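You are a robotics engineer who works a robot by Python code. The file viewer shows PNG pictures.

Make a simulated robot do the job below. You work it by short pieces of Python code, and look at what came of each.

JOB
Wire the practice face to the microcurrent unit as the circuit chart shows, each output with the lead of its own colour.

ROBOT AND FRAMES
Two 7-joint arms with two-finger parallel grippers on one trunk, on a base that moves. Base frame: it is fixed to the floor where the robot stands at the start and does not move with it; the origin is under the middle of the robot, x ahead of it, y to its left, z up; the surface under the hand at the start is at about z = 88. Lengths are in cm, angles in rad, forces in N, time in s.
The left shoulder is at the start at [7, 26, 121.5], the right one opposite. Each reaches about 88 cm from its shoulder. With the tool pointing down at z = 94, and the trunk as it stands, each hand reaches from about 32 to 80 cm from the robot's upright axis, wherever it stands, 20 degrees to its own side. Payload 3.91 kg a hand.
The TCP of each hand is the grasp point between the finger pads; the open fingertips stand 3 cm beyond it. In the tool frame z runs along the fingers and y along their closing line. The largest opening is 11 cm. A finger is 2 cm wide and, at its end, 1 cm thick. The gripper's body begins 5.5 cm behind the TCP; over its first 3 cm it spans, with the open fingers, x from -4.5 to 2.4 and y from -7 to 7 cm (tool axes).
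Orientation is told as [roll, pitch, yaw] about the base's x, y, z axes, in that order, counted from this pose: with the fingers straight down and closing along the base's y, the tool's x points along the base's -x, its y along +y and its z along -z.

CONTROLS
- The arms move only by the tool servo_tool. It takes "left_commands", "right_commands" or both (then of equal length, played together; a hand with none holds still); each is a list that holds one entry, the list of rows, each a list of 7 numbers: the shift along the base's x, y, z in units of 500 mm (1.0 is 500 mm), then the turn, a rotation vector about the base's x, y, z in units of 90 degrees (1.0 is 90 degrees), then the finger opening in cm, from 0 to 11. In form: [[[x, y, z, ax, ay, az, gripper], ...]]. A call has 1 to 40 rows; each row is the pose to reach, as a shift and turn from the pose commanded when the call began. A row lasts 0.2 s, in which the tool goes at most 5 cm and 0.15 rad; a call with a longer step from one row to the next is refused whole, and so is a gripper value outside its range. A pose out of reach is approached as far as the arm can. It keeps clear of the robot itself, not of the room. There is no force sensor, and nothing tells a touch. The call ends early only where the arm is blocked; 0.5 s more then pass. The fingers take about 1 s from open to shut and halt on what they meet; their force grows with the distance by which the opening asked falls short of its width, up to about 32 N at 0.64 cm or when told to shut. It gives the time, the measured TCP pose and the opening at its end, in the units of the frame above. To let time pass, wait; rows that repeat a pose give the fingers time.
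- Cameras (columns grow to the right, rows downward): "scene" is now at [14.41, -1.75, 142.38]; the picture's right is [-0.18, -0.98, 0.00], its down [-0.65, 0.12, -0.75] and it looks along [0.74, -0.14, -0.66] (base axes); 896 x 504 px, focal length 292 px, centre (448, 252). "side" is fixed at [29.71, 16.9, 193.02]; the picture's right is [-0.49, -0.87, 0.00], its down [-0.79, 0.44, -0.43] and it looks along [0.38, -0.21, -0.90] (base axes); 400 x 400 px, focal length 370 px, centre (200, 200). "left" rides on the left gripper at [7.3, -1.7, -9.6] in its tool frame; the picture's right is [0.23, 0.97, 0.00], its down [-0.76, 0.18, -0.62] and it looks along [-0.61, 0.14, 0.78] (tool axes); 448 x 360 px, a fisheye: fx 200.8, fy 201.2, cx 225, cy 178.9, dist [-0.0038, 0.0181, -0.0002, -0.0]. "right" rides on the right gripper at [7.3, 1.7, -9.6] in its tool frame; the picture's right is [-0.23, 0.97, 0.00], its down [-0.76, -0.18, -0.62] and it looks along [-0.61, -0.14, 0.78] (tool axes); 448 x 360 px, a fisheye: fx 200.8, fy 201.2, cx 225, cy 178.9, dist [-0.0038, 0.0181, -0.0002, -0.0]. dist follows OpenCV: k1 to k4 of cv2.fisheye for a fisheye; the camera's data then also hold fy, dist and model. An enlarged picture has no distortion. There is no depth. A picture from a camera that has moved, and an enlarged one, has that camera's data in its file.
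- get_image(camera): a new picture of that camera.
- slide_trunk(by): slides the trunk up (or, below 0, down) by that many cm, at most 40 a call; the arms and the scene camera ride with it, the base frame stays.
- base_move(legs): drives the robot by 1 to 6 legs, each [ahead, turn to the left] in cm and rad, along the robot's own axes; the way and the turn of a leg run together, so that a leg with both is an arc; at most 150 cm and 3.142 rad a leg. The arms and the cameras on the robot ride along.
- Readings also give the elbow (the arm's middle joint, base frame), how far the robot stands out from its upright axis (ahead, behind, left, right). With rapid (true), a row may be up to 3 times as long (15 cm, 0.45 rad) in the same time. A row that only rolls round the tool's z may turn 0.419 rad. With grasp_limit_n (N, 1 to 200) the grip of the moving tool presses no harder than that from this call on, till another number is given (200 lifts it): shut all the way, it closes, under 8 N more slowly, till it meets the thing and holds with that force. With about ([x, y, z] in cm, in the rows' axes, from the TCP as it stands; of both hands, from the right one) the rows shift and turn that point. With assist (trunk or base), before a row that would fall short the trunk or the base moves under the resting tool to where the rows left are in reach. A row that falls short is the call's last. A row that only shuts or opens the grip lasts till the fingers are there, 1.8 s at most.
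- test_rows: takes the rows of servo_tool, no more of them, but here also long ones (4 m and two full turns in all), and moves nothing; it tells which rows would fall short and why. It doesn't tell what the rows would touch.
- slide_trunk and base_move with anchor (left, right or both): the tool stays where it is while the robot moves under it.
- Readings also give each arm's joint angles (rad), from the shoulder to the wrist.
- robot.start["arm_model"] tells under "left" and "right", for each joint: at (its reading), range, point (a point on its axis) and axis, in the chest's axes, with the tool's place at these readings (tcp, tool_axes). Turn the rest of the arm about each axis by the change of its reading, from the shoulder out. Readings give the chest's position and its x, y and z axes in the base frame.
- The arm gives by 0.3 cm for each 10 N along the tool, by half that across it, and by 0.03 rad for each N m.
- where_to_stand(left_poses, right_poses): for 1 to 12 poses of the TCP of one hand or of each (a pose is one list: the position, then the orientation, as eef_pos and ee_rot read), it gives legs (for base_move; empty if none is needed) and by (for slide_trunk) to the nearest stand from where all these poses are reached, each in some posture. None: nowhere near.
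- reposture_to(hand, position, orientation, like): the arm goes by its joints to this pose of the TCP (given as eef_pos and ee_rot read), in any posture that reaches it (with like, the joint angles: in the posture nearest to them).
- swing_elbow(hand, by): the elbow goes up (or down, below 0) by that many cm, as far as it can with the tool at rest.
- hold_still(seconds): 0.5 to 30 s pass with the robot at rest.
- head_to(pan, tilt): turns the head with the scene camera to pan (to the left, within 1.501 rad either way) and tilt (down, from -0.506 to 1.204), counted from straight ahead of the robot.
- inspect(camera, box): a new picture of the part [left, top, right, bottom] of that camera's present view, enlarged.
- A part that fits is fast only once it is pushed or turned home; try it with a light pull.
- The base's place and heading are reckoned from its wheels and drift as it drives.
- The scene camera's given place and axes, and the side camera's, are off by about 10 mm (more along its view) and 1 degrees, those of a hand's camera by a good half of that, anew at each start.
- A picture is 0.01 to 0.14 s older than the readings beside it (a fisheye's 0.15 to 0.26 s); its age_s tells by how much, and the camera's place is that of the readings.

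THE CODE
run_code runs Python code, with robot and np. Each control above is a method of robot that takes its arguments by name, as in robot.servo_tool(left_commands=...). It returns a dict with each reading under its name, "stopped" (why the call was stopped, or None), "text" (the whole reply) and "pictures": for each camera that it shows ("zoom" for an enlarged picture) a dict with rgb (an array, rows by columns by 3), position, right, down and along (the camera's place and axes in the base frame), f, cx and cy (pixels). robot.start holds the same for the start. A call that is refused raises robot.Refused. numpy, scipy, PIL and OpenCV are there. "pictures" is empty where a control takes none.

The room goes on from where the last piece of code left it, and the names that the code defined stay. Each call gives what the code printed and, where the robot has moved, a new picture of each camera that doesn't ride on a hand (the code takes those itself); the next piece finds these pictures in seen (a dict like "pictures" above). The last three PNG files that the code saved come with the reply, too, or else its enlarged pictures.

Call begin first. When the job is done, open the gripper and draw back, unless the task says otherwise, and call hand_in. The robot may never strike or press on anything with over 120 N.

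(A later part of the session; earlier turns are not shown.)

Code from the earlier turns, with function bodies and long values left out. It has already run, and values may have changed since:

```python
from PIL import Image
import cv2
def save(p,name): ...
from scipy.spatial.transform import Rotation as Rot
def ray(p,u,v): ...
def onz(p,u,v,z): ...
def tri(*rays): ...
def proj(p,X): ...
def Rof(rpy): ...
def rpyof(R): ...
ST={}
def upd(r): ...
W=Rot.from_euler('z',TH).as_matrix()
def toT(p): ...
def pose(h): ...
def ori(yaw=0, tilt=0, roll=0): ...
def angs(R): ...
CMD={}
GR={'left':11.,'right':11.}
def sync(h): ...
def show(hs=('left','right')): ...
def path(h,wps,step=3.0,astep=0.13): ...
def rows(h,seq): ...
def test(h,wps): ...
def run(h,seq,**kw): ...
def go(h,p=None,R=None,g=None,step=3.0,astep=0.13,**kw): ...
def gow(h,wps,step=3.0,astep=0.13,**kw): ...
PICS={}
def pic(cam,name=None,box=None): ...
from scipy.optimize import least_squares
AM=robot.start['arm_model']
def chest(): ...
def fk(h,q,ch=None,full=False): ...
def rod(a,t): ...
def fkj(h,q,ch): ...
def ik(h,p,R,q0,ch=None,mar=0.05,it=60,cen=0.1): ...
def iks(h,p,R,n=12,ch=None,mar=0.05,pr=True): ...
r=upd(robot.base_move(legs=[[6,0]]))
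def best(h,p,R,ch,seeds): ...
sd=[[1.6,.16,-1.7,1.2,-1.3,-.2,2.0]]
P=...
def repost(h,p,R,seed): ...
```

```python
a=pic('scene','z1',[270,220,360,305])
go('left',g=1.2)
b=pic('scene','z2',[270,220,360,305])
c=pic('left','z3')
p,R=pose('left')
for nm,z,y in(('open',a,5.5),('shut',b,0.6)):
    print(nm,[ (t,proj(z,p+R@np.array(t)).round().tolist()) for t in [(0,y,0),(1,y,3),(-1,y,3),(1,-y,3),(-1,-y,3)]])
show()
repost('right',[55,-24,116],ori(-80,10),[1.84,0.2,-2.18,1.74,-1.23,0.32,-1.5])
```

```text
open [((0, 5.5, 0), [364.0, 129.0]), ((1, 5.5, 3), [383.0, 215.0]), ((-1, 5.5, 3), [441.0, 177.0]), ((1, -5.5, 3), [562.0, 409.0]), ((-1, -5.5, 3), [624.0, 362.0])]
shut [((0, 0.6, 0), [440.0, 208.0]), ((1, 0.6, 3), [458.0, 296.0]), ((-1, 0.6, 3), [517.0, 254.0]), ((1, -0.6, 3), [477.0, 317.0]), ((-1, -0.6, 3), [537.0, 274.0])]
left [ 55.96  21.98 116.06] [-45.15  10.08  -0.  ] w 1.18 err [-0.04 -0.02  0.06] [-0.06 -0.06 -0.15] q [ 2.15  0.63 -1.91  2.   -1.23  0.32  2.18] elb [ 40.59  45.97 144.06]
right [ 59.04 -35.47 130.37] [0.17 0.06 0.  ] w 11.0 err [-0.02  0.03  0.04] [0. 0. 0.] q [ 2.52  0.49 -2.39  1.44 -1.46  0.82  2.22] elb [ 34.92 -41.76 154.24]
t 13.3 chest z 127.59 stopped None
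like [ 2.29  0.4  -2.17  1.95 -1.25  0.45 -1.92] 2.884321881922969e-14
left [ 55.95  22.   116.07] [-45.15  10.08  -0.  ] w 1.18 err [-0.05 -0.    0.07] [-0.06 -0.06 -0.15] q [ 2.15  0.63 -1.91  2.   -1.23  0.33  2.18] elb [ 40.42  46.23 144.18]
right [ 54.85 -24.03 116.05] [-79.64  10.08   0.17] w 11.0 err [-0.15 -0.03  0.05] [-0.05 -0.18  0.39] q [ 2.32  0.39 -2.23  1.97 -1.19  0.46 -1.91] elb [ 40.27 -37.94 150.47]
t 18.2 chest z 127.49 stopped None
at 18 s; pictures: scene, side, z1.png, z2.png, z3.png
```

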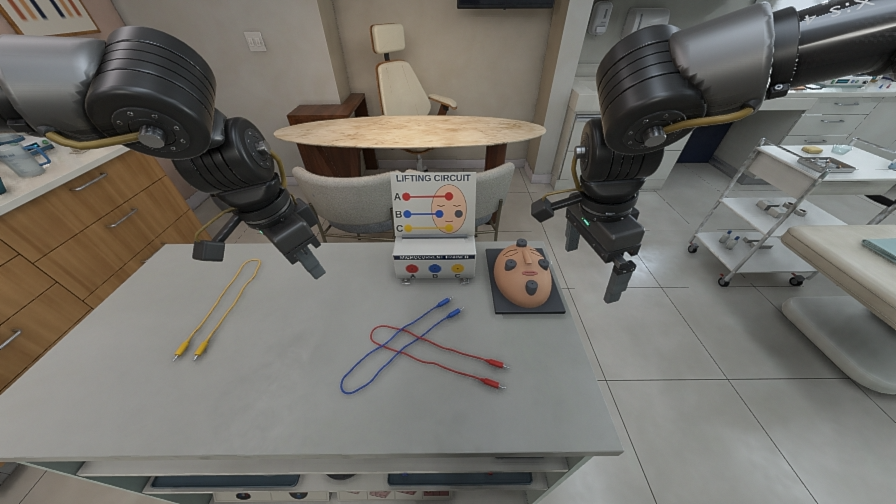

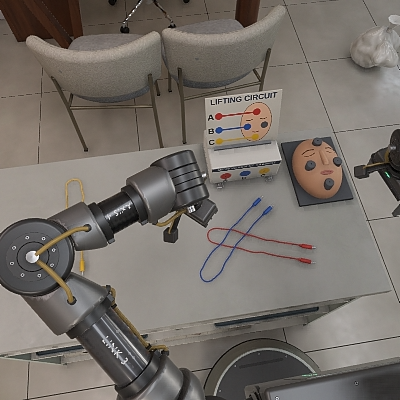

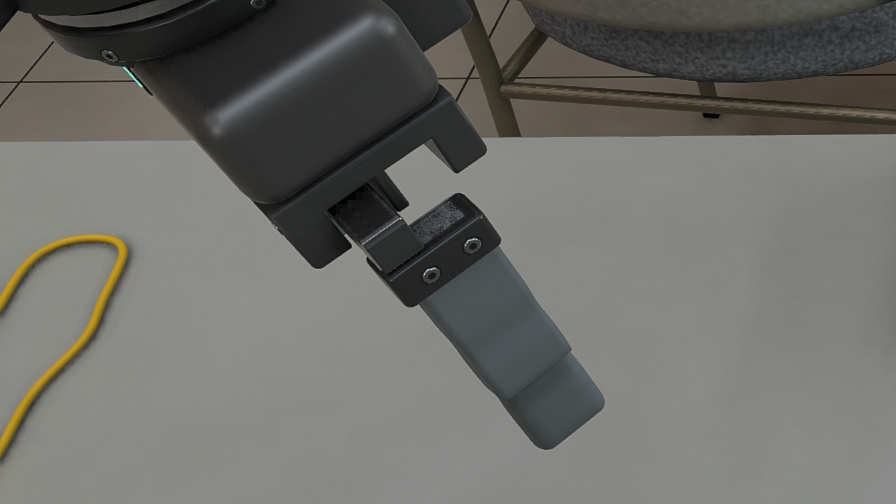

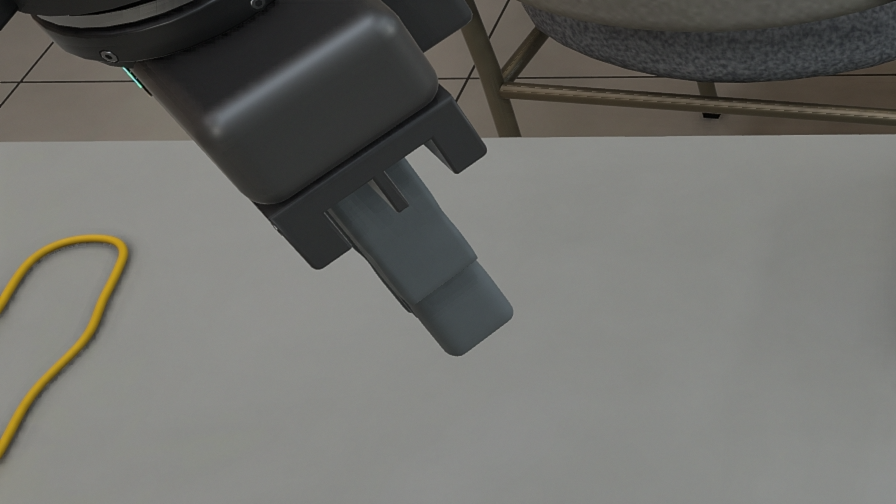

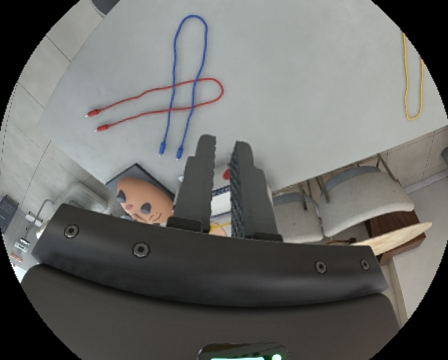

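```python
CAMP={'left':np.array([7.3,-1.7,-9.6]),'right':np.array([7.3,1.7,-9.6])}
def lookp(h,tgt,dist,R,ang=15):
    d=np.array([-np.sin(np.radians(ang)),0,np.cos(np.radians(ang))])
    return np.array(tgt,float)-R@(CAMP[h]+d*dist)
def boxat(h,X,half=30,asp=448/360):
    p=pic(h); u,v=proj(p,X); return [u-half*asp,v-half,u+half*asp,v+half]
def zoomat(h,X,name,half=30):
    b=np.array(boxat(h,X,half,1.0)); Wd,Hh={'scene':(896,504),'side':(400,400)}.get(h,(448,360))
    b[[0,2]]+=max(0,-b[0])-max(0,b[2]-Wd); b[[1,3]]+=max(0,-b[1])-max(0,b[3]-Hh)
    return pic(h,name,b)
go('left',g=11)
R=ori(-110,-20);p=lookp('right',[75,-19,97],28,R);print(p)
test('right',[(p,R)])
go('right',p,R); show(['right'])
pic('right','r1f'); z=zoomat('right',[75,-19,97],'r1z',65); print({k:v for k,v in z.items() if k!='rgb'},z['rgb'].shape)
```

```text
[ 71.34 -24.07 113.38]
every row is in reach
right [ 71.53 -23.98 113.18] [-110.01  -19.88    0.17] w 11.0 err [ 0.18  0.1  -0.2 ] [-0.17 -0.11 -0.07] q [ 2.02  0.49 -2.14  1.3  -0.96  0.59 -1.84] elb [ 44.76 -41.36 141.26]
t 21.0 chest z 127.49 stopped None
{'position': array([ 74.15, -21.21, 124.69]), 'right': array([ 0.84, -0.53, -0.08]), 'down': array([-0.48, -0.81,  0.33]), 'along': array([-0.24, -0.24, -0.94]), 'f': 512.8, 'cx': 180.8, 'cy': 496.3, 'age_s': 0.256, 'cam': 'right', 'tool': (array([ 71.53, -23.98, 113.18]), array([[ 0.32,  0.94,  0.12],
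       [ 0.88, -0.34,  0.32],
       [ 0.34,  0.  , -0.94]])), 'cmd': (array([ 71.34, -24.07, 113.38]), array([[ 0.32,  0.94,  0.12],
       [ 0.88, -0.34,  0.32],
       [ 0.34, -0.  , -0.94]]))} (448, 448, 3)
at 21 s; pictures: scene, side, r1f.png, r1z.png
```

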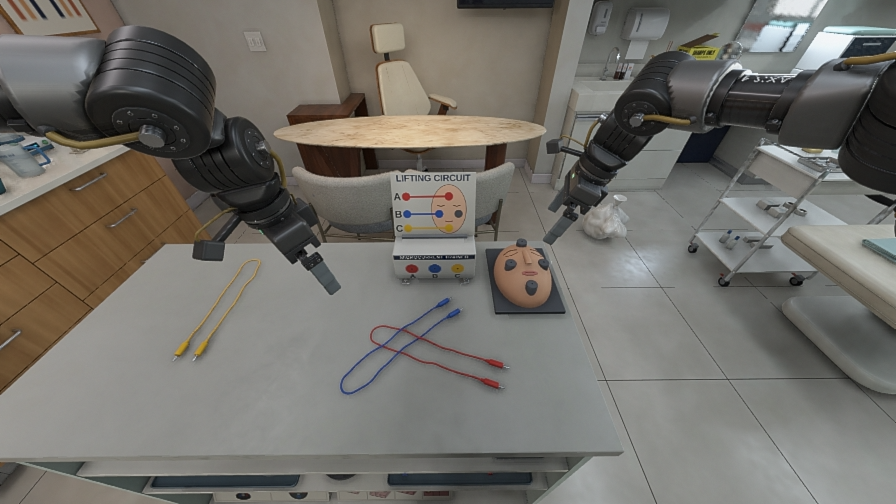

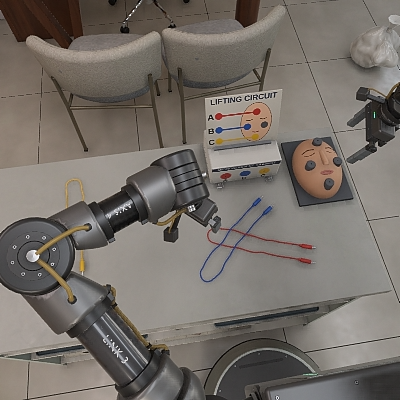

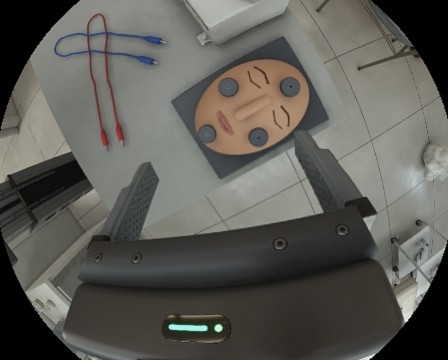

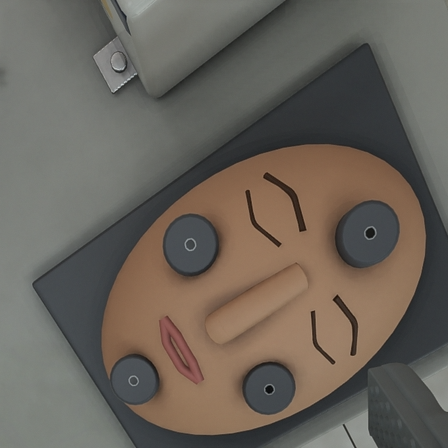

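```python
F={'fore':onz(PICS['r1z'],370,233,97.5),'cheekL':onz(PICS['r1z'],190,244,97),'cheekR':onz(PICS['r1z'],269,389,97),'chin':onz(PICS['r1z'],133.5,381,96)}
print(F)
F.update(A=np.array([76.2,9.9,93.3]),B=np.array([76,3.8,93.3]),C=np.array([76,-2.3,93.3]))
def zooms(h,Xs,half=26):
    p=pic(h);out=[];Wd,Hh={'scene':(896,504),'side':(400,400)}.get(h,(448,360))
    for X in Xs:
        u,v=proj(p,X);u=np.clip(u,half,Wd-half);v=np.clip(v,half,Hh-half)
        out.append(pic(h,None,[u-half,v-half,u+half,v+half]))
    return out
def sheet(ps,name,cols=4,sz=None):
    ims=[np.asarray(p['rgb'] if isinstance(p,dict) else p).astype(np.uint8) for p in ps]
    if sz: ims=[cv2.resize(i,(sz,sz),interpolation=cv2.INTER_AREA) for i in ims]
    hh=max(i.shape[0] for i in ims);ww=max(i.shape[1] for i in ims);n=len(ims);cols=min(cols,n)
    o=np.zeros((hh*((n+cols-1)//cols),ww*cols,3),np.uint8)
    for k,i in enumerate(ims): o[k//cols*hh:k//cols*hh+i.shape[0],k%cols*ww:k%cols*ww+i.shape[1]]=i
    Image.fromarray(o).save(name+'.png')
FK=['fore','cheekL','cheekR','chin']
OBS=[]
def collect(h,keys):
    upd(robot.hold_still(seconds=0.6))
    zs=zooms(h,[F[k] for k in keys])
    for k,z in zip(keys,zs): OBS.append(dict(h=h,k=k,z=z,view=ST['time_s']))
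    return zs
zs=collect('right',FK); print(zs[0]['f']); show(['right'])
for R,d in[(ori(-125,-55),24),(ori(-165,-50),24)]:
    p=lookp('right',[75,-19,97],d,R);print(p); go('right',p,R); zs+=collect('right',FK); show(['right'])
sheet(zs,'z1',4,336)
```

```text
{'fore': array([ 81.84, -21.7 ,  97.5 ]), 'cheekL': array([ 74.55, -17.46,  97.  ]), 'cheekR': array([ 74.39, -25.59,  97.  ]), 'chin': array([ 68.29, -21.44,  96.  ])}
1189.8
right [ 71.49 -23.96 113.21] [-109.89  -19.88    0.23] w 11.0 err [ 0.15  0.11 -0.17] [-0.18 -0.16  0.03] q [ 2.02  0.49 -2.14  1.3  -0.96  0.59 -1.84] elb [ 44.86 -41.48 141.08]
t 21.6 chest z 127.49 stopped None
[ 66.87 -27.65 103.9 ]
right [ 66.69 -27.73 103.89] [-125.08  -54.89    0.17] w 11.0 err [-0.18 -0.08 -0.01] [-0.15 -0.02 -0.22] q [ 1.58  1.03 -1.92  1.75 -0.29  0.17 -1.76] elb [ 34.72 -56.91 127.44]
t 24.0 chest z 128.09 stopped None
[ 63.83 -20.23 104.9 ]
right [ 63.88 -20.21 104.79] [-165.02  -49.96   -0.23] w 11.0 err [ 0.05  0.02 -0.11] [0.13 0.07 0.15] q [ 1.69  0.74 -1.92  2.14 -0.77 -0.82 -0.7 ] elb [ 42.58 -49.3  130.2 ]
t 26.3 chest z 128.04 stopped None
at 26 s; pictures: scene, side, z1.png
```

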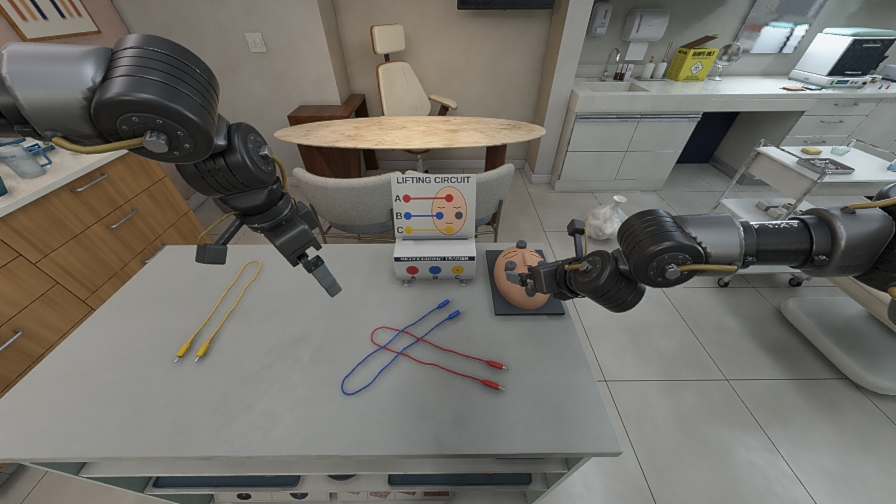

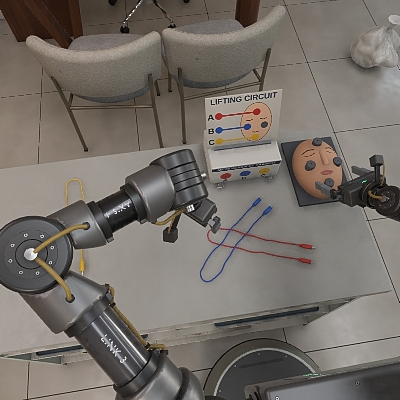

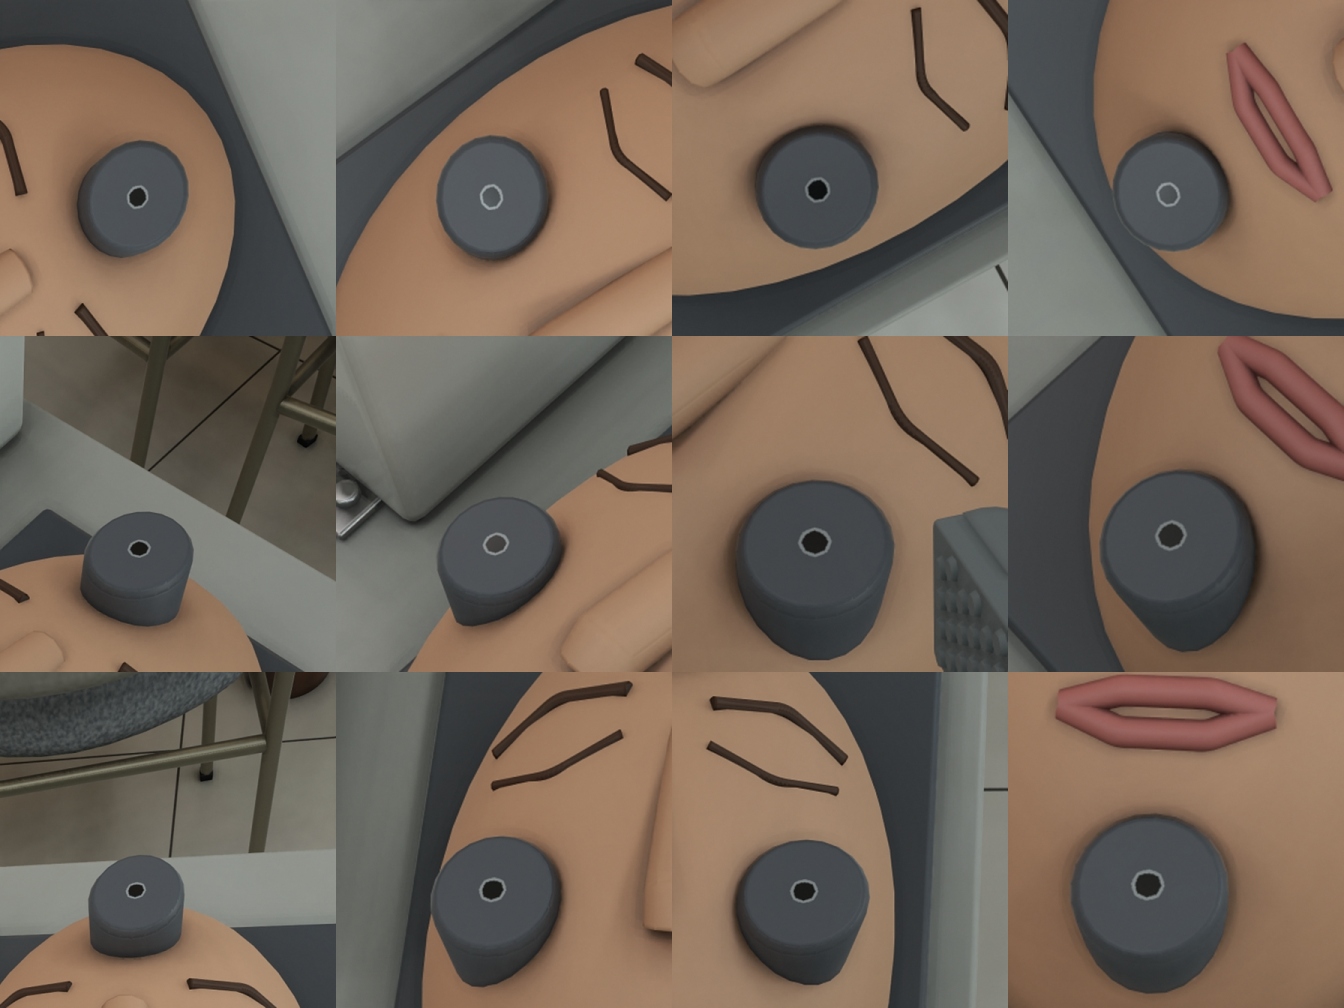

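```python
UK=['A','B','C']
zs=[]
R=ori(-135,-55);p=lookp('right',[76,2,93.3],27,R,8);print(p);test('right',[([58,-15,106],None),(p,R)])
gow('right',[([58,-15,106],None),(p,R)]); zs+=collect('right',UK); pic('right','z2'); show(['right'])
R=ori(-170,-55);p=lookp('right',[76,1,93.3],27,R,8);print(p);test('right',[(p,R)])
sheet(zs,'z1',3,448)
```

```text
[ 63.43  -8.16 100.23]
every row is in reach
right [ 63.41  -8.   100.27] [-134.93  -55.12    0.11] w 11.0 err [-0.03  0.16  0.04] [ 0.04 -0.13 -0.03] q [ 1.39  0.66 -1.81  1.96 -0.29 -0.56 -1.51] elb [ 44.   -46.55 121.89]
t 29.1 chest z 128.17 stopped None
[ 59.88  -0.12 100.23]
every row is in reach
at 29 s; pictures: scene, side, z2.png, z1.png
```

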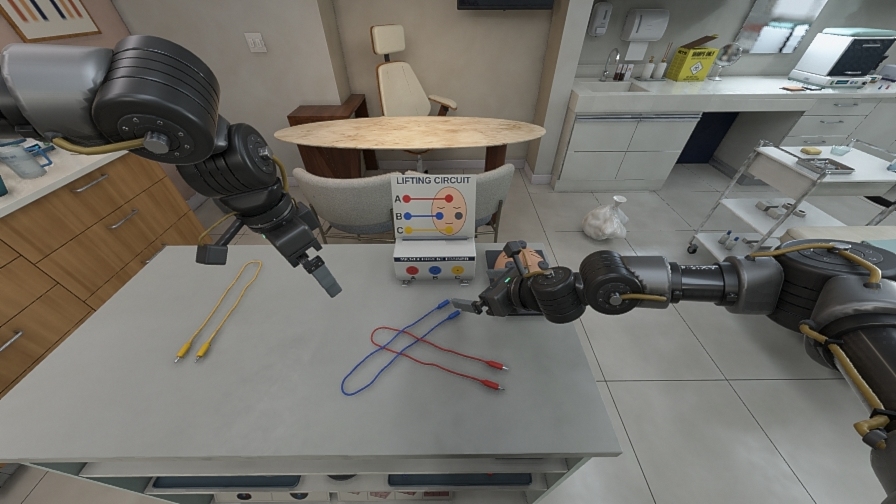

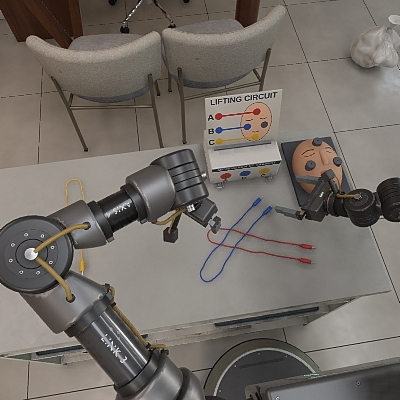

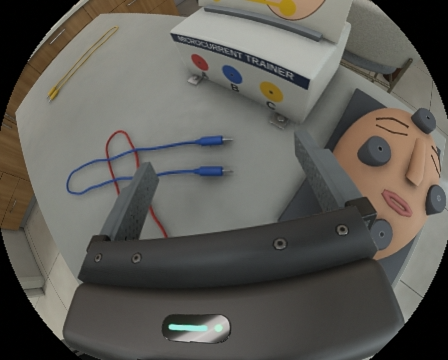

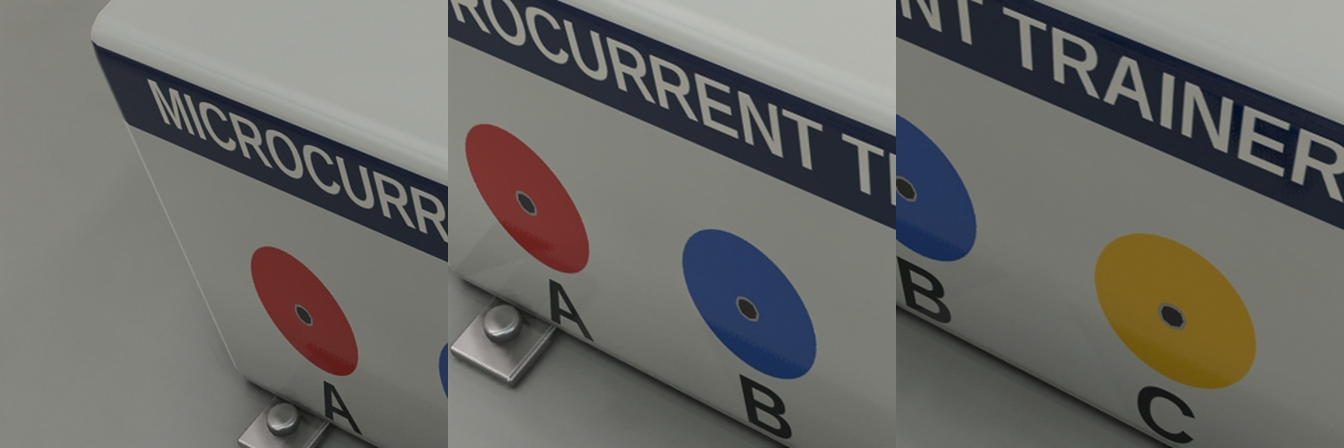

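```python
for k in UK: F[k]=F[k]+[0,-1.7,-0.6]
zs=[]
R=ori(-170,-60);p=lookp('right',[76,0,92.7],27,R,8);print(p)
go('right',p,R); zs+=collect('right',UK)
gow('right',[([56,-10,108],None),([56,-32,110],ori(-125,-50))])
for R,d,t in[(ori(-20,20),26,[76,4,92.7]),(ori(0,35),22,[76,6,92.7])]:
    p=lookp('left',t,d,R,20);print(p); test('left',[(p,R)])
sheet(zs,'z1',3,336); show()
```

```text
[59.34 -1.21 98.2 ]
!! time_s: 33.6
left_eef_pos: [60.16, 1.57, 115.96]
left_ee_rot: [-0.002, -0.176, -1.138]
left_gripper_width: 10.94
left_joint angles: [2.133, 0.628, -1.913, 2.009, -1.225, 0.309, 2.178]
left_elbow: [53.97, 29.73, 144.48]
right_eef_pos: [47.76, -32.49, 108.25]
right_ee_rot: [0.018, 1.02, 3.124]
right_gripper_width: 11.0
right_joint angles: [0.651, 0.524, -1.086, 2.449, 0.841, -1.607, -3.011]
right_elbow: [17.98, -51.72, 102.11]
right hand out of reach, approached as far as the arm can: row 7 (row 7: joint 7 at its end (1 is at the shoulder); short by 1.5 cm and 0.052 rad)
right joints allow a turn about the tool's z of: [5.76, 0.0]
trunk travel left (down, up): [-79.2, 14.8]
robot x, y, heading: [5.94, -2.24, -0.349]
stands out: [55.9, 28.4, 53.3, 50.1]
chest position: [5.44, -1.97, 128.11]
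chest axes: [[0.9399, -0.3413, -0.0001], [0.3413, 0.9399, -0.0002], [0.0001, 0.0002, 1.0]]
head pan, tilt: [0.0, 0.721]
right [ 56.01 -14.14 108.25] [-160.95  -58.44    1.03] w 11.0 err [ 0.01 17.86 -1.75] [  4.68  -7.23 -36.73] q [ 0.65  0.52 -1.09  2.45  0.84 -1.61 -3.01] elb [ 34.62 -42.42 102.11]
t 33.6 chest z 128.11 stopped None
Traceback (most recent call last):
  File "code17", line 5, in <module>
    gow('right',[([56,-10,108],None),([56,-32,110],ori(-125,-50))])
    ~~~^^^^^^^^^^^^^^^^^^^^^^^^^^^^^^^^^^^^^^^^^^^^^^^^^^^^^^^^^^^^
  File "code6", line 45, in gow
    def gow(h,wps,step=3.0,astep=0.13,**kw): return run(h,path(h,wps,step,astep),**kw)
                                                    ~~~^^^^^^^^^^^^^^^^^^^^^^^^^^^^^^^
  File "code6", line 42, in run
    print('!!',r['text']); show([h]); sync(h); raise RuntimeError('stopped/short')
                                               ^^^^^^^^^^^^^^^^^^^^^^^^^^^^^^^^^^^
RuntimeError: stopped/short
at 34 s; pictures: scene, side, 074_zoom.png, 075_zoom.png, 076_zoom.png
```

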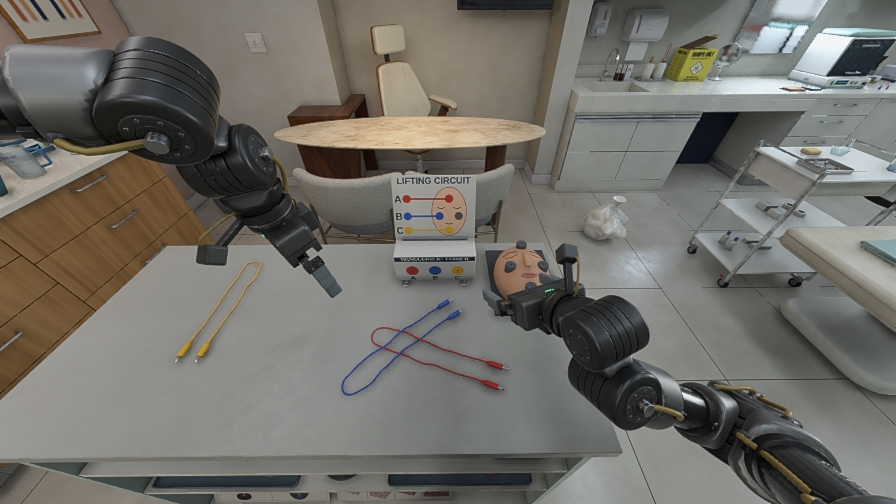

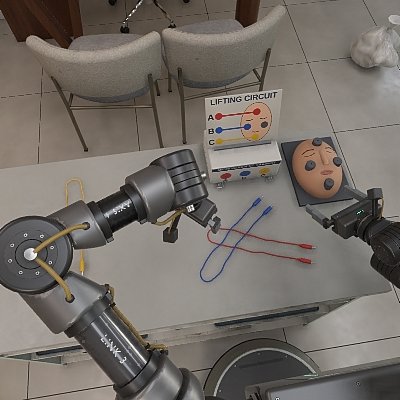

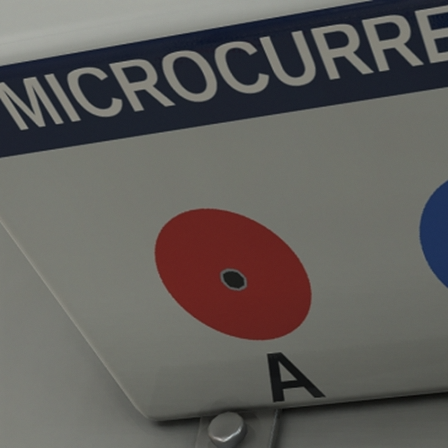

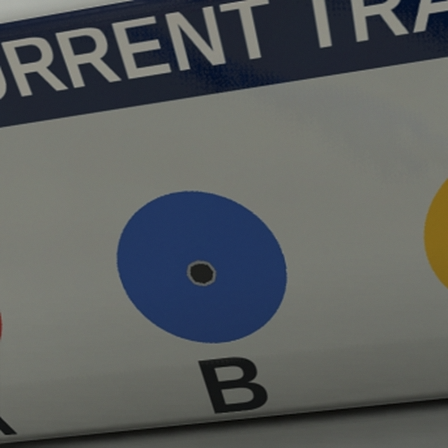

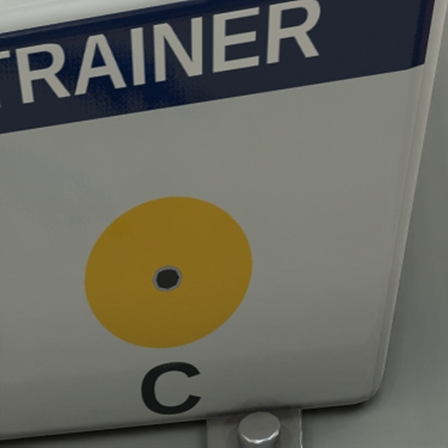

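```python
def run(h,seq,check=True,**kw):
    while seq:
        s,seq=seq[:40],seq[40:]
        rw=rows(h,s)
        if check:
            t=robot.test_rows(**{h+'_commands':[rw]})['text']
            if 'every row is in reach' not in t: print(t); raise RuntimeError('not in reach')
        r=upd(robot.servo_tool(**{h+'_commands':[rw]},**kw))
        CMD[h]=(s[-1][0],s[-1][1]);GR[h]=s[-1][2]
        if r['stopped'] or np.linalg.norm(pose(h)[0]-CMD[h][0])>1.0:
            print('!!',r['text']); show([h]); sync(h); raise RuntimeError('stopped/short')
    return r
r=upd(robot.swing_elbow(hand='right',by=22)); show(['right'])
repost('right',[58,-34,114],ori(-110,-20),[2.0,0.6,-2.1,1.8,-1,0.4,-1.7])
```

```text
right [ 56.02 -14.14 108.21] [-160.95  -58.44    1.03] w 11.0 err [ 0.02  0.01 -0.04] [0. 0. 0.] q [ 1.37  0.57 -2.12  2.47  1.45 -1.5  -2.74] elb [ 44.91 -44.26 119.76]
t 35.5 chest z 128.23 stopped None
like [ 2.06  0.97 -1.92  1.83 -1.21  0.39 -1.86] 3.0383730576707206e-14
left [ 55.98  22.08 115.94] [-45.15  10.03  -0.11] w 10.94 err [-0.02  0.08 -0.06] [-0.1   0.06 -0.17] q [ 2.13  0.63 -1.91  2.01 -1.22  0.31  2.18] elb [ 40.34  46.16 144.47]
right [ 58.   -34.07 114.01] [-110.07  -19.94    0.06] w 11.0 err [-0.   -0.07  0.01] [-0.08 -0.03 -0.08] q [ 2.09  0.96 -1.98  1.84 -1.18  0.4  -1.85] elb [ 34.   -55.45 139.  ]
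t 39.4 chest z 128.26 stopped None
at 39 s; pictures: scene, side
```

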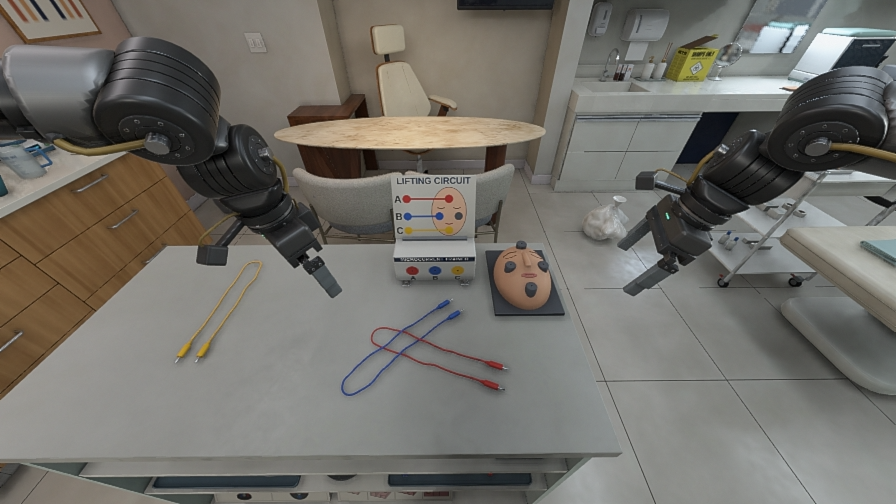

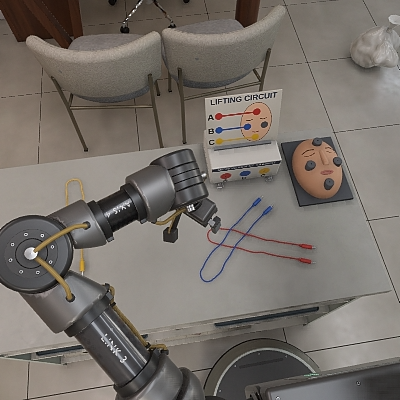

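```python
zs=[]
for R,d,t,keys in[(ori(-45,25),26,[76,2,92.7],UK),(ori(0,25),22,[76,4,92.7],UK),(ori(-50,30),32,[75,-12,96],UK+FK)]:
    p=lookp('left',t,d,R,22);print(p); go('left',p,R); zs+=collect('left',keys); show(['left'])
sheet(zs,'z1',4,300); pic('left','z2')
```

```text
[ 71.3    9.1  104.82]
left [ 71.39   8.95 104.78] [-45.09  24.81  -0.11] w 10.94 err [ 0.09 -0.15 -0.04] [ 0.06  0.21 -0.14] q [ 1.76  0.31 -1.93  1.44 -0.89  0.07  1.96] elb [ 49.32  34.8  134.18]
t 42.1 chest z 128.1 stopped None
[ 70.58   5.7  102.09]
left [ 70.51   5.7  102.14] [ 0.11 25.15 -0.  ] w 10.94 err [-0.07  0.    0.05] [ 0.   -0.15  0.11] q [ 1.72  0.09 -1.89  1.38 -1.18 -0.22  2.86] elb [ 50.43  26.45 132.33]
t 44.6 chest z 127.88 stopped None
[ 67.24  -0.11 111.04]
left [ 67.17  -0.12 110.94] [-50.02  29.85   0.  ] w 10.94 err [-0.07 -0.01 -0.1 ] [ 0.11  0.1  -0.02] q [ 1.83  0.22 -1.81  1.56 -0.93  0.01  2.09] elb [ 49.31  31.15 137.18]
t 47.1 chest z 128.25 stopped None
at 47 s; pictures: scene, side, z1.png, z2.png
```

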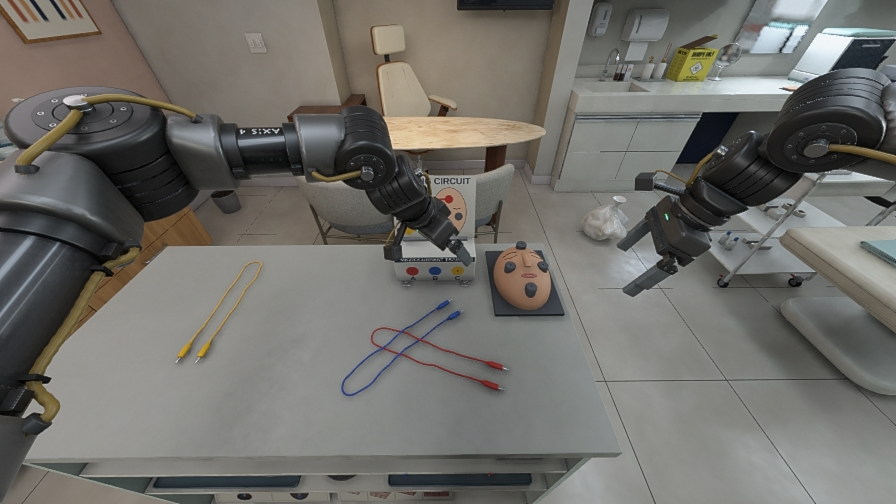

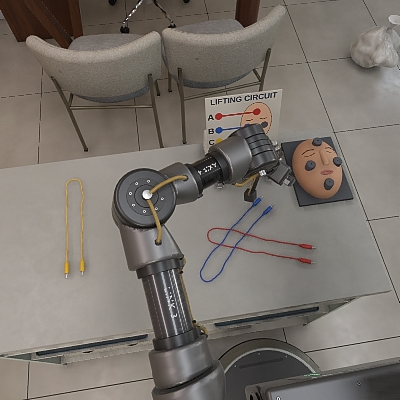

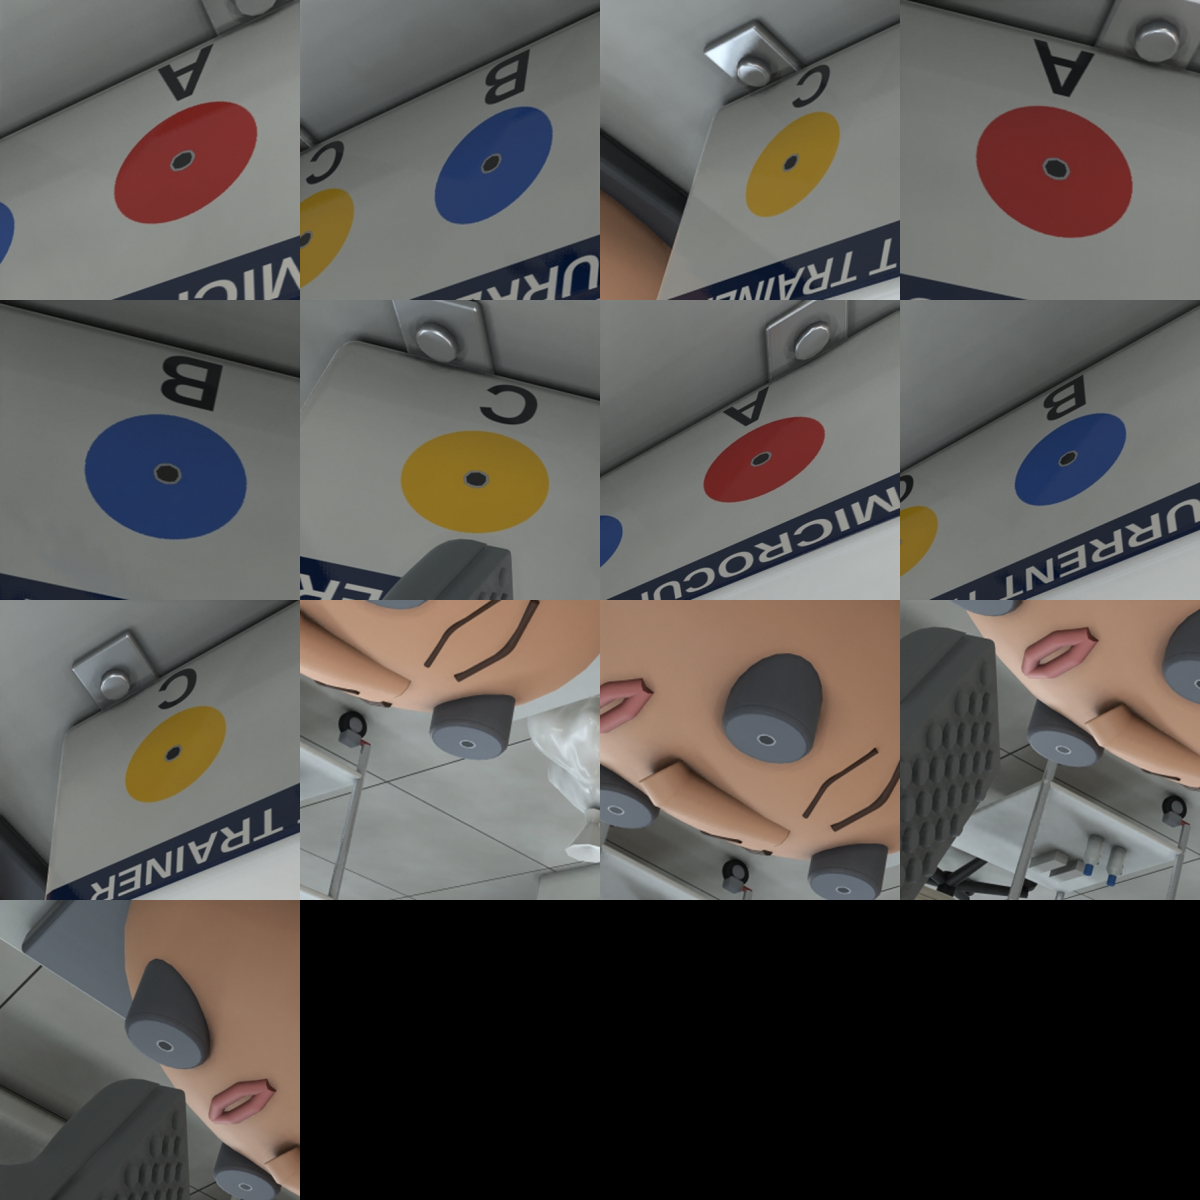

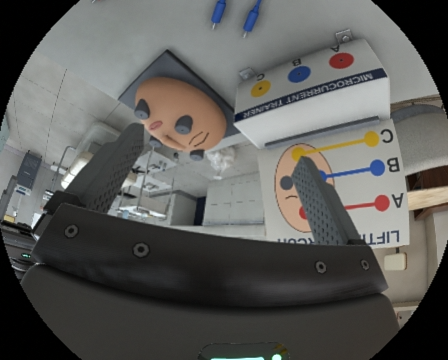

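```python
def hole(z,uv,unit,rad=26):
    im=np.asarray(z['rgb']).astype(np.float32);u,v=[int(round(x)) for x in uv];s=4
    x0,y0=max(u-rad,0),max(v-rad,0);c=im[y0:v+rad+1,x0:u+rad+1]
    c=cv2.resize(c,None,fx=s,fy=s,interpolation=cv2.INTER_CUBIC)
    if unit:
        sat=(c.max(2)-c.min(2)); m=(sat<0.5*np.median(sat))
    else:
        g=c.mean(2);bg=np.median(g);cy,cx=(v-y0)*s,(u-x0)*s;k=14*s
        m=g>bg+0.35*(np.percentile(g[max(cy-k,0):cy+k,max(cx-k,0):cx+k],99)-bg)
        m=cv2.morphologyEx(m.astype(np.uint8),cv2.MORPH_CLOSE,np.ones((9,9),np.uint8))
    cs,_=cv2.findContours(m.astype(np.uint8),cv2.RETR_EXTERNAL,cv2.CHAIN_APPROX_NONE)
    b=None
    for k in cs:
        hl=cv2.convexHull(k);M=cv2.moments(hl)
        if M['m00']<200: continue
        p=np.array([(M['m10']/M['m00']+.5)/s-.5+x0,(M['m01']/M['m00']+.5)/s-.5+y0]);d=np.linalg.norm(p-uv)
        if b is None or d<b[0]: b=(d,p)
    return b[1]
k1=448/336;k2=448/300
g=[(137,197),(491-336,197),(817-672,189),(1168-1008,194),(139,548-336),(496-336,544-336),(815-672,542-336),(1171-1008,535-336),(136,890-672),(492-336,890-672),(804-672,891-672),(1148-1008,885-672)]
g=[np.array(x)*k1 for x in g]+[np.array(x,float) for x in[(303,315),(746-448,309),(1172-896,316),(233,279),(201,273),(167,278)]]
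g+=[(np.array(x)%300)*k2 for x in[(182,160),(491,163),(791,162),(1056,168),(167,473),(476,479),(761,459),(1068,458),(173,753),(467,744),(766,740),(1064,749),(165,1045)]]
print(len(g),len(OBS))
for o,x in zip(OBS,g): o['uv']=hole(o['z'],x,o['k'] in UK); 
print(np.array([np.linalg.norm(o['uv']-x) for o,x in zip(OBS,g)]))
CAL={h:np.zeros(6) for h in('left','right')}
def fix(p,c=None,d=None):
    if p.get('cam') not in CAL or p.get('fixed'): return p
    c=CAL[p['cam']] if c is None else c
    M=np.c_[p['right'],p['down'],p['along']];q=dict(p);q['fixed']=True
    q['position']=p['position']+M@c[:3];M=M@Rot.from_rotvec(c[3:]).as_matrix()
    if d is not None: q['position']=q['position']+d[:3];M=Rot.from_rotvec(d[3:]).as_matrix()@M
    q['right'],q['down'],q['along']=M.T;return q
def BA(sp=0.06,sr=0.002):
    keys=sorted({o['k'] for o in OBS});views=sorted({(o['h'],o['view']) for o in OBS});nk=len(keys)
    def un(x): return {'left':x[:6],'right':x[6:12]},dict(zip(keys,x[12:12+3*nk].reshape(-1,3))),dict(zip(views,x[12+3*nk:].reshape(-1,6)))
    def f(x):
        C,P,V=un(x);r=[]
        for o in OBS: r+=list((proj(fix(o['z'],C[o['h']],V[o['h'],o['view']]),P[o['k']])-o['uv'])/1.0)
        for c in C.values(): r+=list(c[:3]/0.4)+list(c[3:]/0.008)
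        for d in V.values(): r+=list(d[:3]/sp)+list(d[3:]/sr)
        return np.array(r)
    s=least_squares(f,np.r_[np.zeros(12),np.concatenate([F[k] for k in keys]),np.zeros(6*len(views))],x_scale='jac')
    C,P,V=un(s.x);sd=np.sqrt(np.diag(np.linalg.inv(s.jac.T@s.jac)))
    print('px rms',np.sqrt(np.mean(s.fun[:2*len(OBS)]**2)))
    for i,h in enumerate(C): print(h,C[h][:3],np.degrees(C[h][3:]),'sd',sd[6*i:6*i+3],np.degrees(sd[6*i+3:6*i+6]))
    for v in V: print(v,V[v][:3],np.degrees(V[v][3:]))
    for i,k in enumerate(P): print(k,P[k],sd[12+3*i:15+3*i])
    return C,P
C,P=BA()
```

```text
31 31
[0.53 0.43 0.85 0.31 0.39 0.78 0.65 0.55 0.69 0.84 0.4  0.93 0.38 1.02 0.42 0.21 0.25 0.27 0.53 0.16 1.15 0.78 0.89 0.17 0.47 0.66 0.12 0.45 0.31
 1.82 1.03]
px rms 0.18551965661928435
left [ 0.05 -0.09  0.82] [ 0.03 -0.09  0.14] sd [0.12 0.16 0.13] [0.21 0.21 0.2 ]
right [ 0.18 -0.28 -0.42] [0.29 0.25 0.03] sd [0.14 0.14 0.18] [0.24 0.22 0.21]
('left', 42.1) [-0.01 -0.02 -0.04] [ 0.03  0.05 -0.02]
('left', 44.6) [-0.01  0.05 -0.02] [0.04 0.03 0.06]
('left', 47.1) [-0.01 -0.03  0.05] [-0.08 -0.04 -0.06]
('right', 21.6) [ 0.04 -0.01  0.  ] [-0.02 -0.08 -0.03]
('right', 24.0) [-0.05 -0.01 -0.06] [-0.06  0.1   0.06]
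('right', 26.3) [0.   0.04 0.03] [ 0.06 -0.02  0.02]
('right', 29.1) [ 0.02 -0.   -0.01] [-0.02 -0.01 -0.02]
('right', 31.2) [ 0.02 -0.02  0.05] [-0.02 -0.08 -0.01]
A [77.06  8.68 92.23] [0.11 0.09 0.18]
B [76.96  2.51 92.26] [0.11 0.08 0.18]
C [76.89 -3.66 92.26] [0.11 0.08 0.18]
cheekL [ 74.73 -17.22  96.45] [0.08 0.09 0.16]
cheekR [ 74.63 -25.59  96.47] [0.09 0.11 0.17]
chin [ 68.3  -21.33  95.38] [0.09 0.1  0.17]
fore [ 82.27 -21.49  97.05] [0.09 0.1  0.17]
at 47 s; pictures: none, as the robot has not moved
```

```python
CAL.update(C);F.update(P)
s=pic('scene'); 
for k,a in {'b1':(443,303),'b1tip':(451,299),'b2':(453,315),'b2tip':(462,310),'r1':(495,365),'r1tip':(509,368),'r2':(491,384),'r2tip':(504,389)}.items(): print(k,onz(s,*a,88.2))
R=ori(-45,15);p=np.array([68,0,88.2])-R@[0,0,2.5]+[0,0,7];print(p)
go('left',p,R,g=5)
R=ori(-125,-45);p=lookp('right',[68,-1,89],29,R,12);print(p)
go('right',p,R);upd(robot.hold_still(seconds=0.6));show()
zl=zooms('left',[[67,-1.5,88.2]],55)[0];zr=zooms('right',[[67,-1.5,88.2]],40)[0]
sheet([pic('left'),pic('right')],'z1');sheet([zl,zr],'z2')
```

```text
b1 [69.37  1.47 88.2 ]
b1tip [70.73 -0.65 88.2 ]
b2 [65.53 -1.13 88.2 ]
b2tip [67.1  -3.46 88.2 ]
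r1 [ 52.19 -10.2   88.2 ]
r1tip [ 51.51 -13.17  88.2 ]
r2 [48.02 -8.87 88.2 ]
r2tip [ 46.99 -11.44  88.2 ]
[67.54  0.46 97.61]
[ 58.48 -11.63 101.37]
left [67.49  0.45 97.55] [-44.92  15.07   0.23] w 4.98 err [-0.05 -0.01 -0.06] [ 0.11 -0.21  0.14] q [ 1.67  0.03 -1.97  1.27 -0.98  0.09  2.08] elb [ 50.48  24.43 130.43]
right [ 58.42 -11.73 101.25] [-124.96  -44.92    0.11] w 11.0 err [-0.06 -0.1  -0.12] [-0.11 -0.02 -0.04] q [ 1.55  0.75 -1.86  2.09 -0.53 -0.37 -1.42] elb [ 42.88 -49.47 126.55]
t 51.7 chest z 127.83 stopped None
at 52 s; pictures: scene, side, z1.png, z2.png
```

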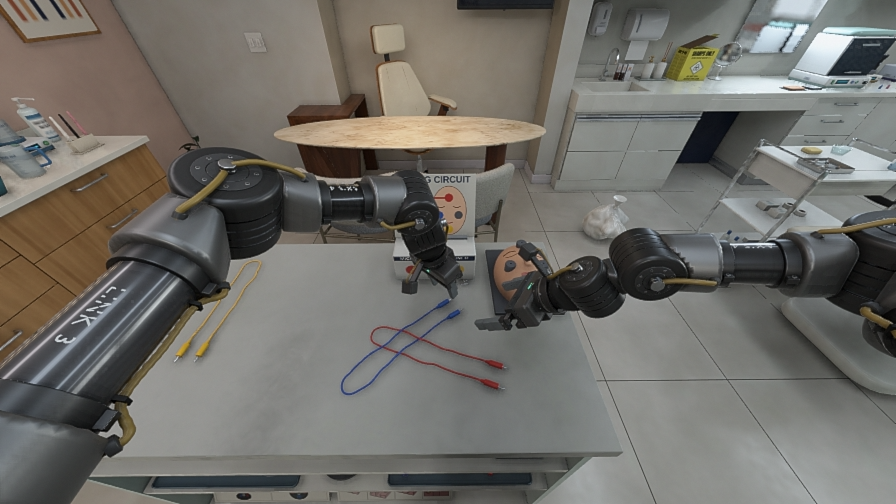

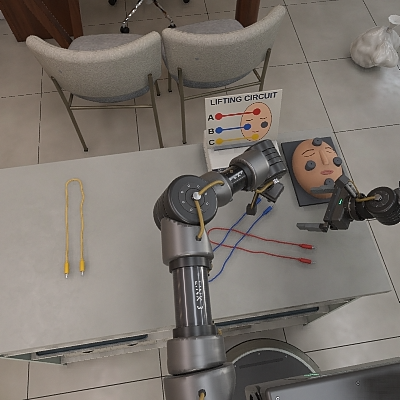

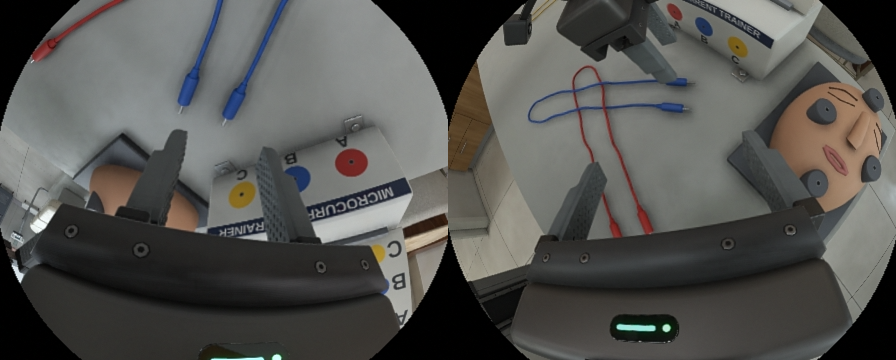

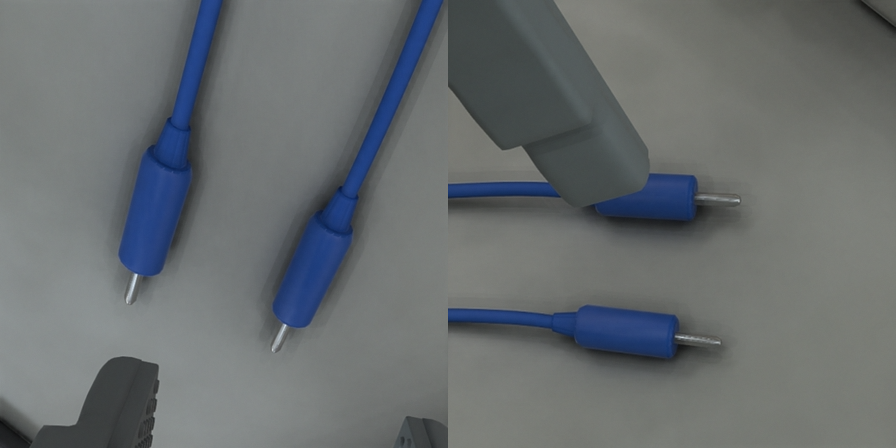

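```python
L_,R_=fix(zl),fix(zr)
t1,e=tri(ray(L_,274,352),ray(R_,293,201));print('b1 tip',t1,e)
t2,e=tri(ray(L_,130,304),ray(R_,273,343));print('b2 tip',t2,e)
e2,e=tri(ray(L_,180,122),ray(R_,106,323));print('b2 bootend',e2,e,np.linalg.norm(t2-e2))
a=(t2-e2)/np.linalg.norm(t2-e2);print(a,np.degrees(np.arctan2(a[1],a[0])))
def basis(a):
    a=a/np.linalg.norm(a);b=np.cross(a,[0,0,1.]) if abs(a[2])<.9 else np.cross(a,[1.,0,0]);b/=np.linalg.norm(b);return a,b,np.cross(a,b)
def circ(c,a,r,n=32):
    a,b,d=basis(np.array(a,float));t=np.linspace(0,2*np.pi,n,endpoint=False);return c+r*(np.outer(np.cos(t),b)+np.outer(np.sin(t),d))
def projn(p,X):
    if 'dist' in p: return np.array([proj(p,x) for x in X])
    c=(np.array(X)-p['position'])@np.c_[p['right'],p['down'],p['along']];return np.c_[p['cx']+p['f']*c[:,0]/c[:,2],p['cy']+p['f']*c[:,1]/c[:,2]]
PL=dict(pin=1.4,L=3.0,r=0.7,rp=0.19,boot=0.9)
def plugcurves(tip,a):
    f=tip-a*PL['pin'];b=f-a*PL['L']
    return [circ(f,a,PL['r']),circ(b,a,PL['r']),circ(f,a,PL['rp']),circ(tip-a*0.25,a,PL['rp']),circ(b-a*PL['boot'],a,0.3),np.array([tip,f])]
def draw(p,curves,s=2,col=(0,255,0),im=None):
    p=fix(p)
    if im is None: im=cv2.resize(np.asarray(p['rgb']).astype(np.uint8),None,fx=s,fy=s,interpolation=cv2.INTER_CUBIC)
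    for c in curves:
        uv=(projn(p,c)+.5)*s-.5;cv2.polylines(im,[np.round(uv*16).astype(np.int32)],True,col,1,cv2.LINE_AA,4)
    return im
zr2=zooms('right',[t2-a*2.5],26)[0];zl2=zooms('left',[t2-a*2.5],26)[0]
sheet([draw(z,plugcurves(t2,a)) for z in(zl2,zr2)],'z1')
```

```text
b1 tip [70.14 -2.14 88.64] [0.05 0.05]
b2 tip [66.62 -4.81 88.65] [0.05 0.05]
b2 bootend [63.71 -0.51 88.54] [0.01 0.01] 5.19196564473524
[ 0.56 -0.83  0.02] -55.92181815105055
at 52 s; pictures: z1.png
```

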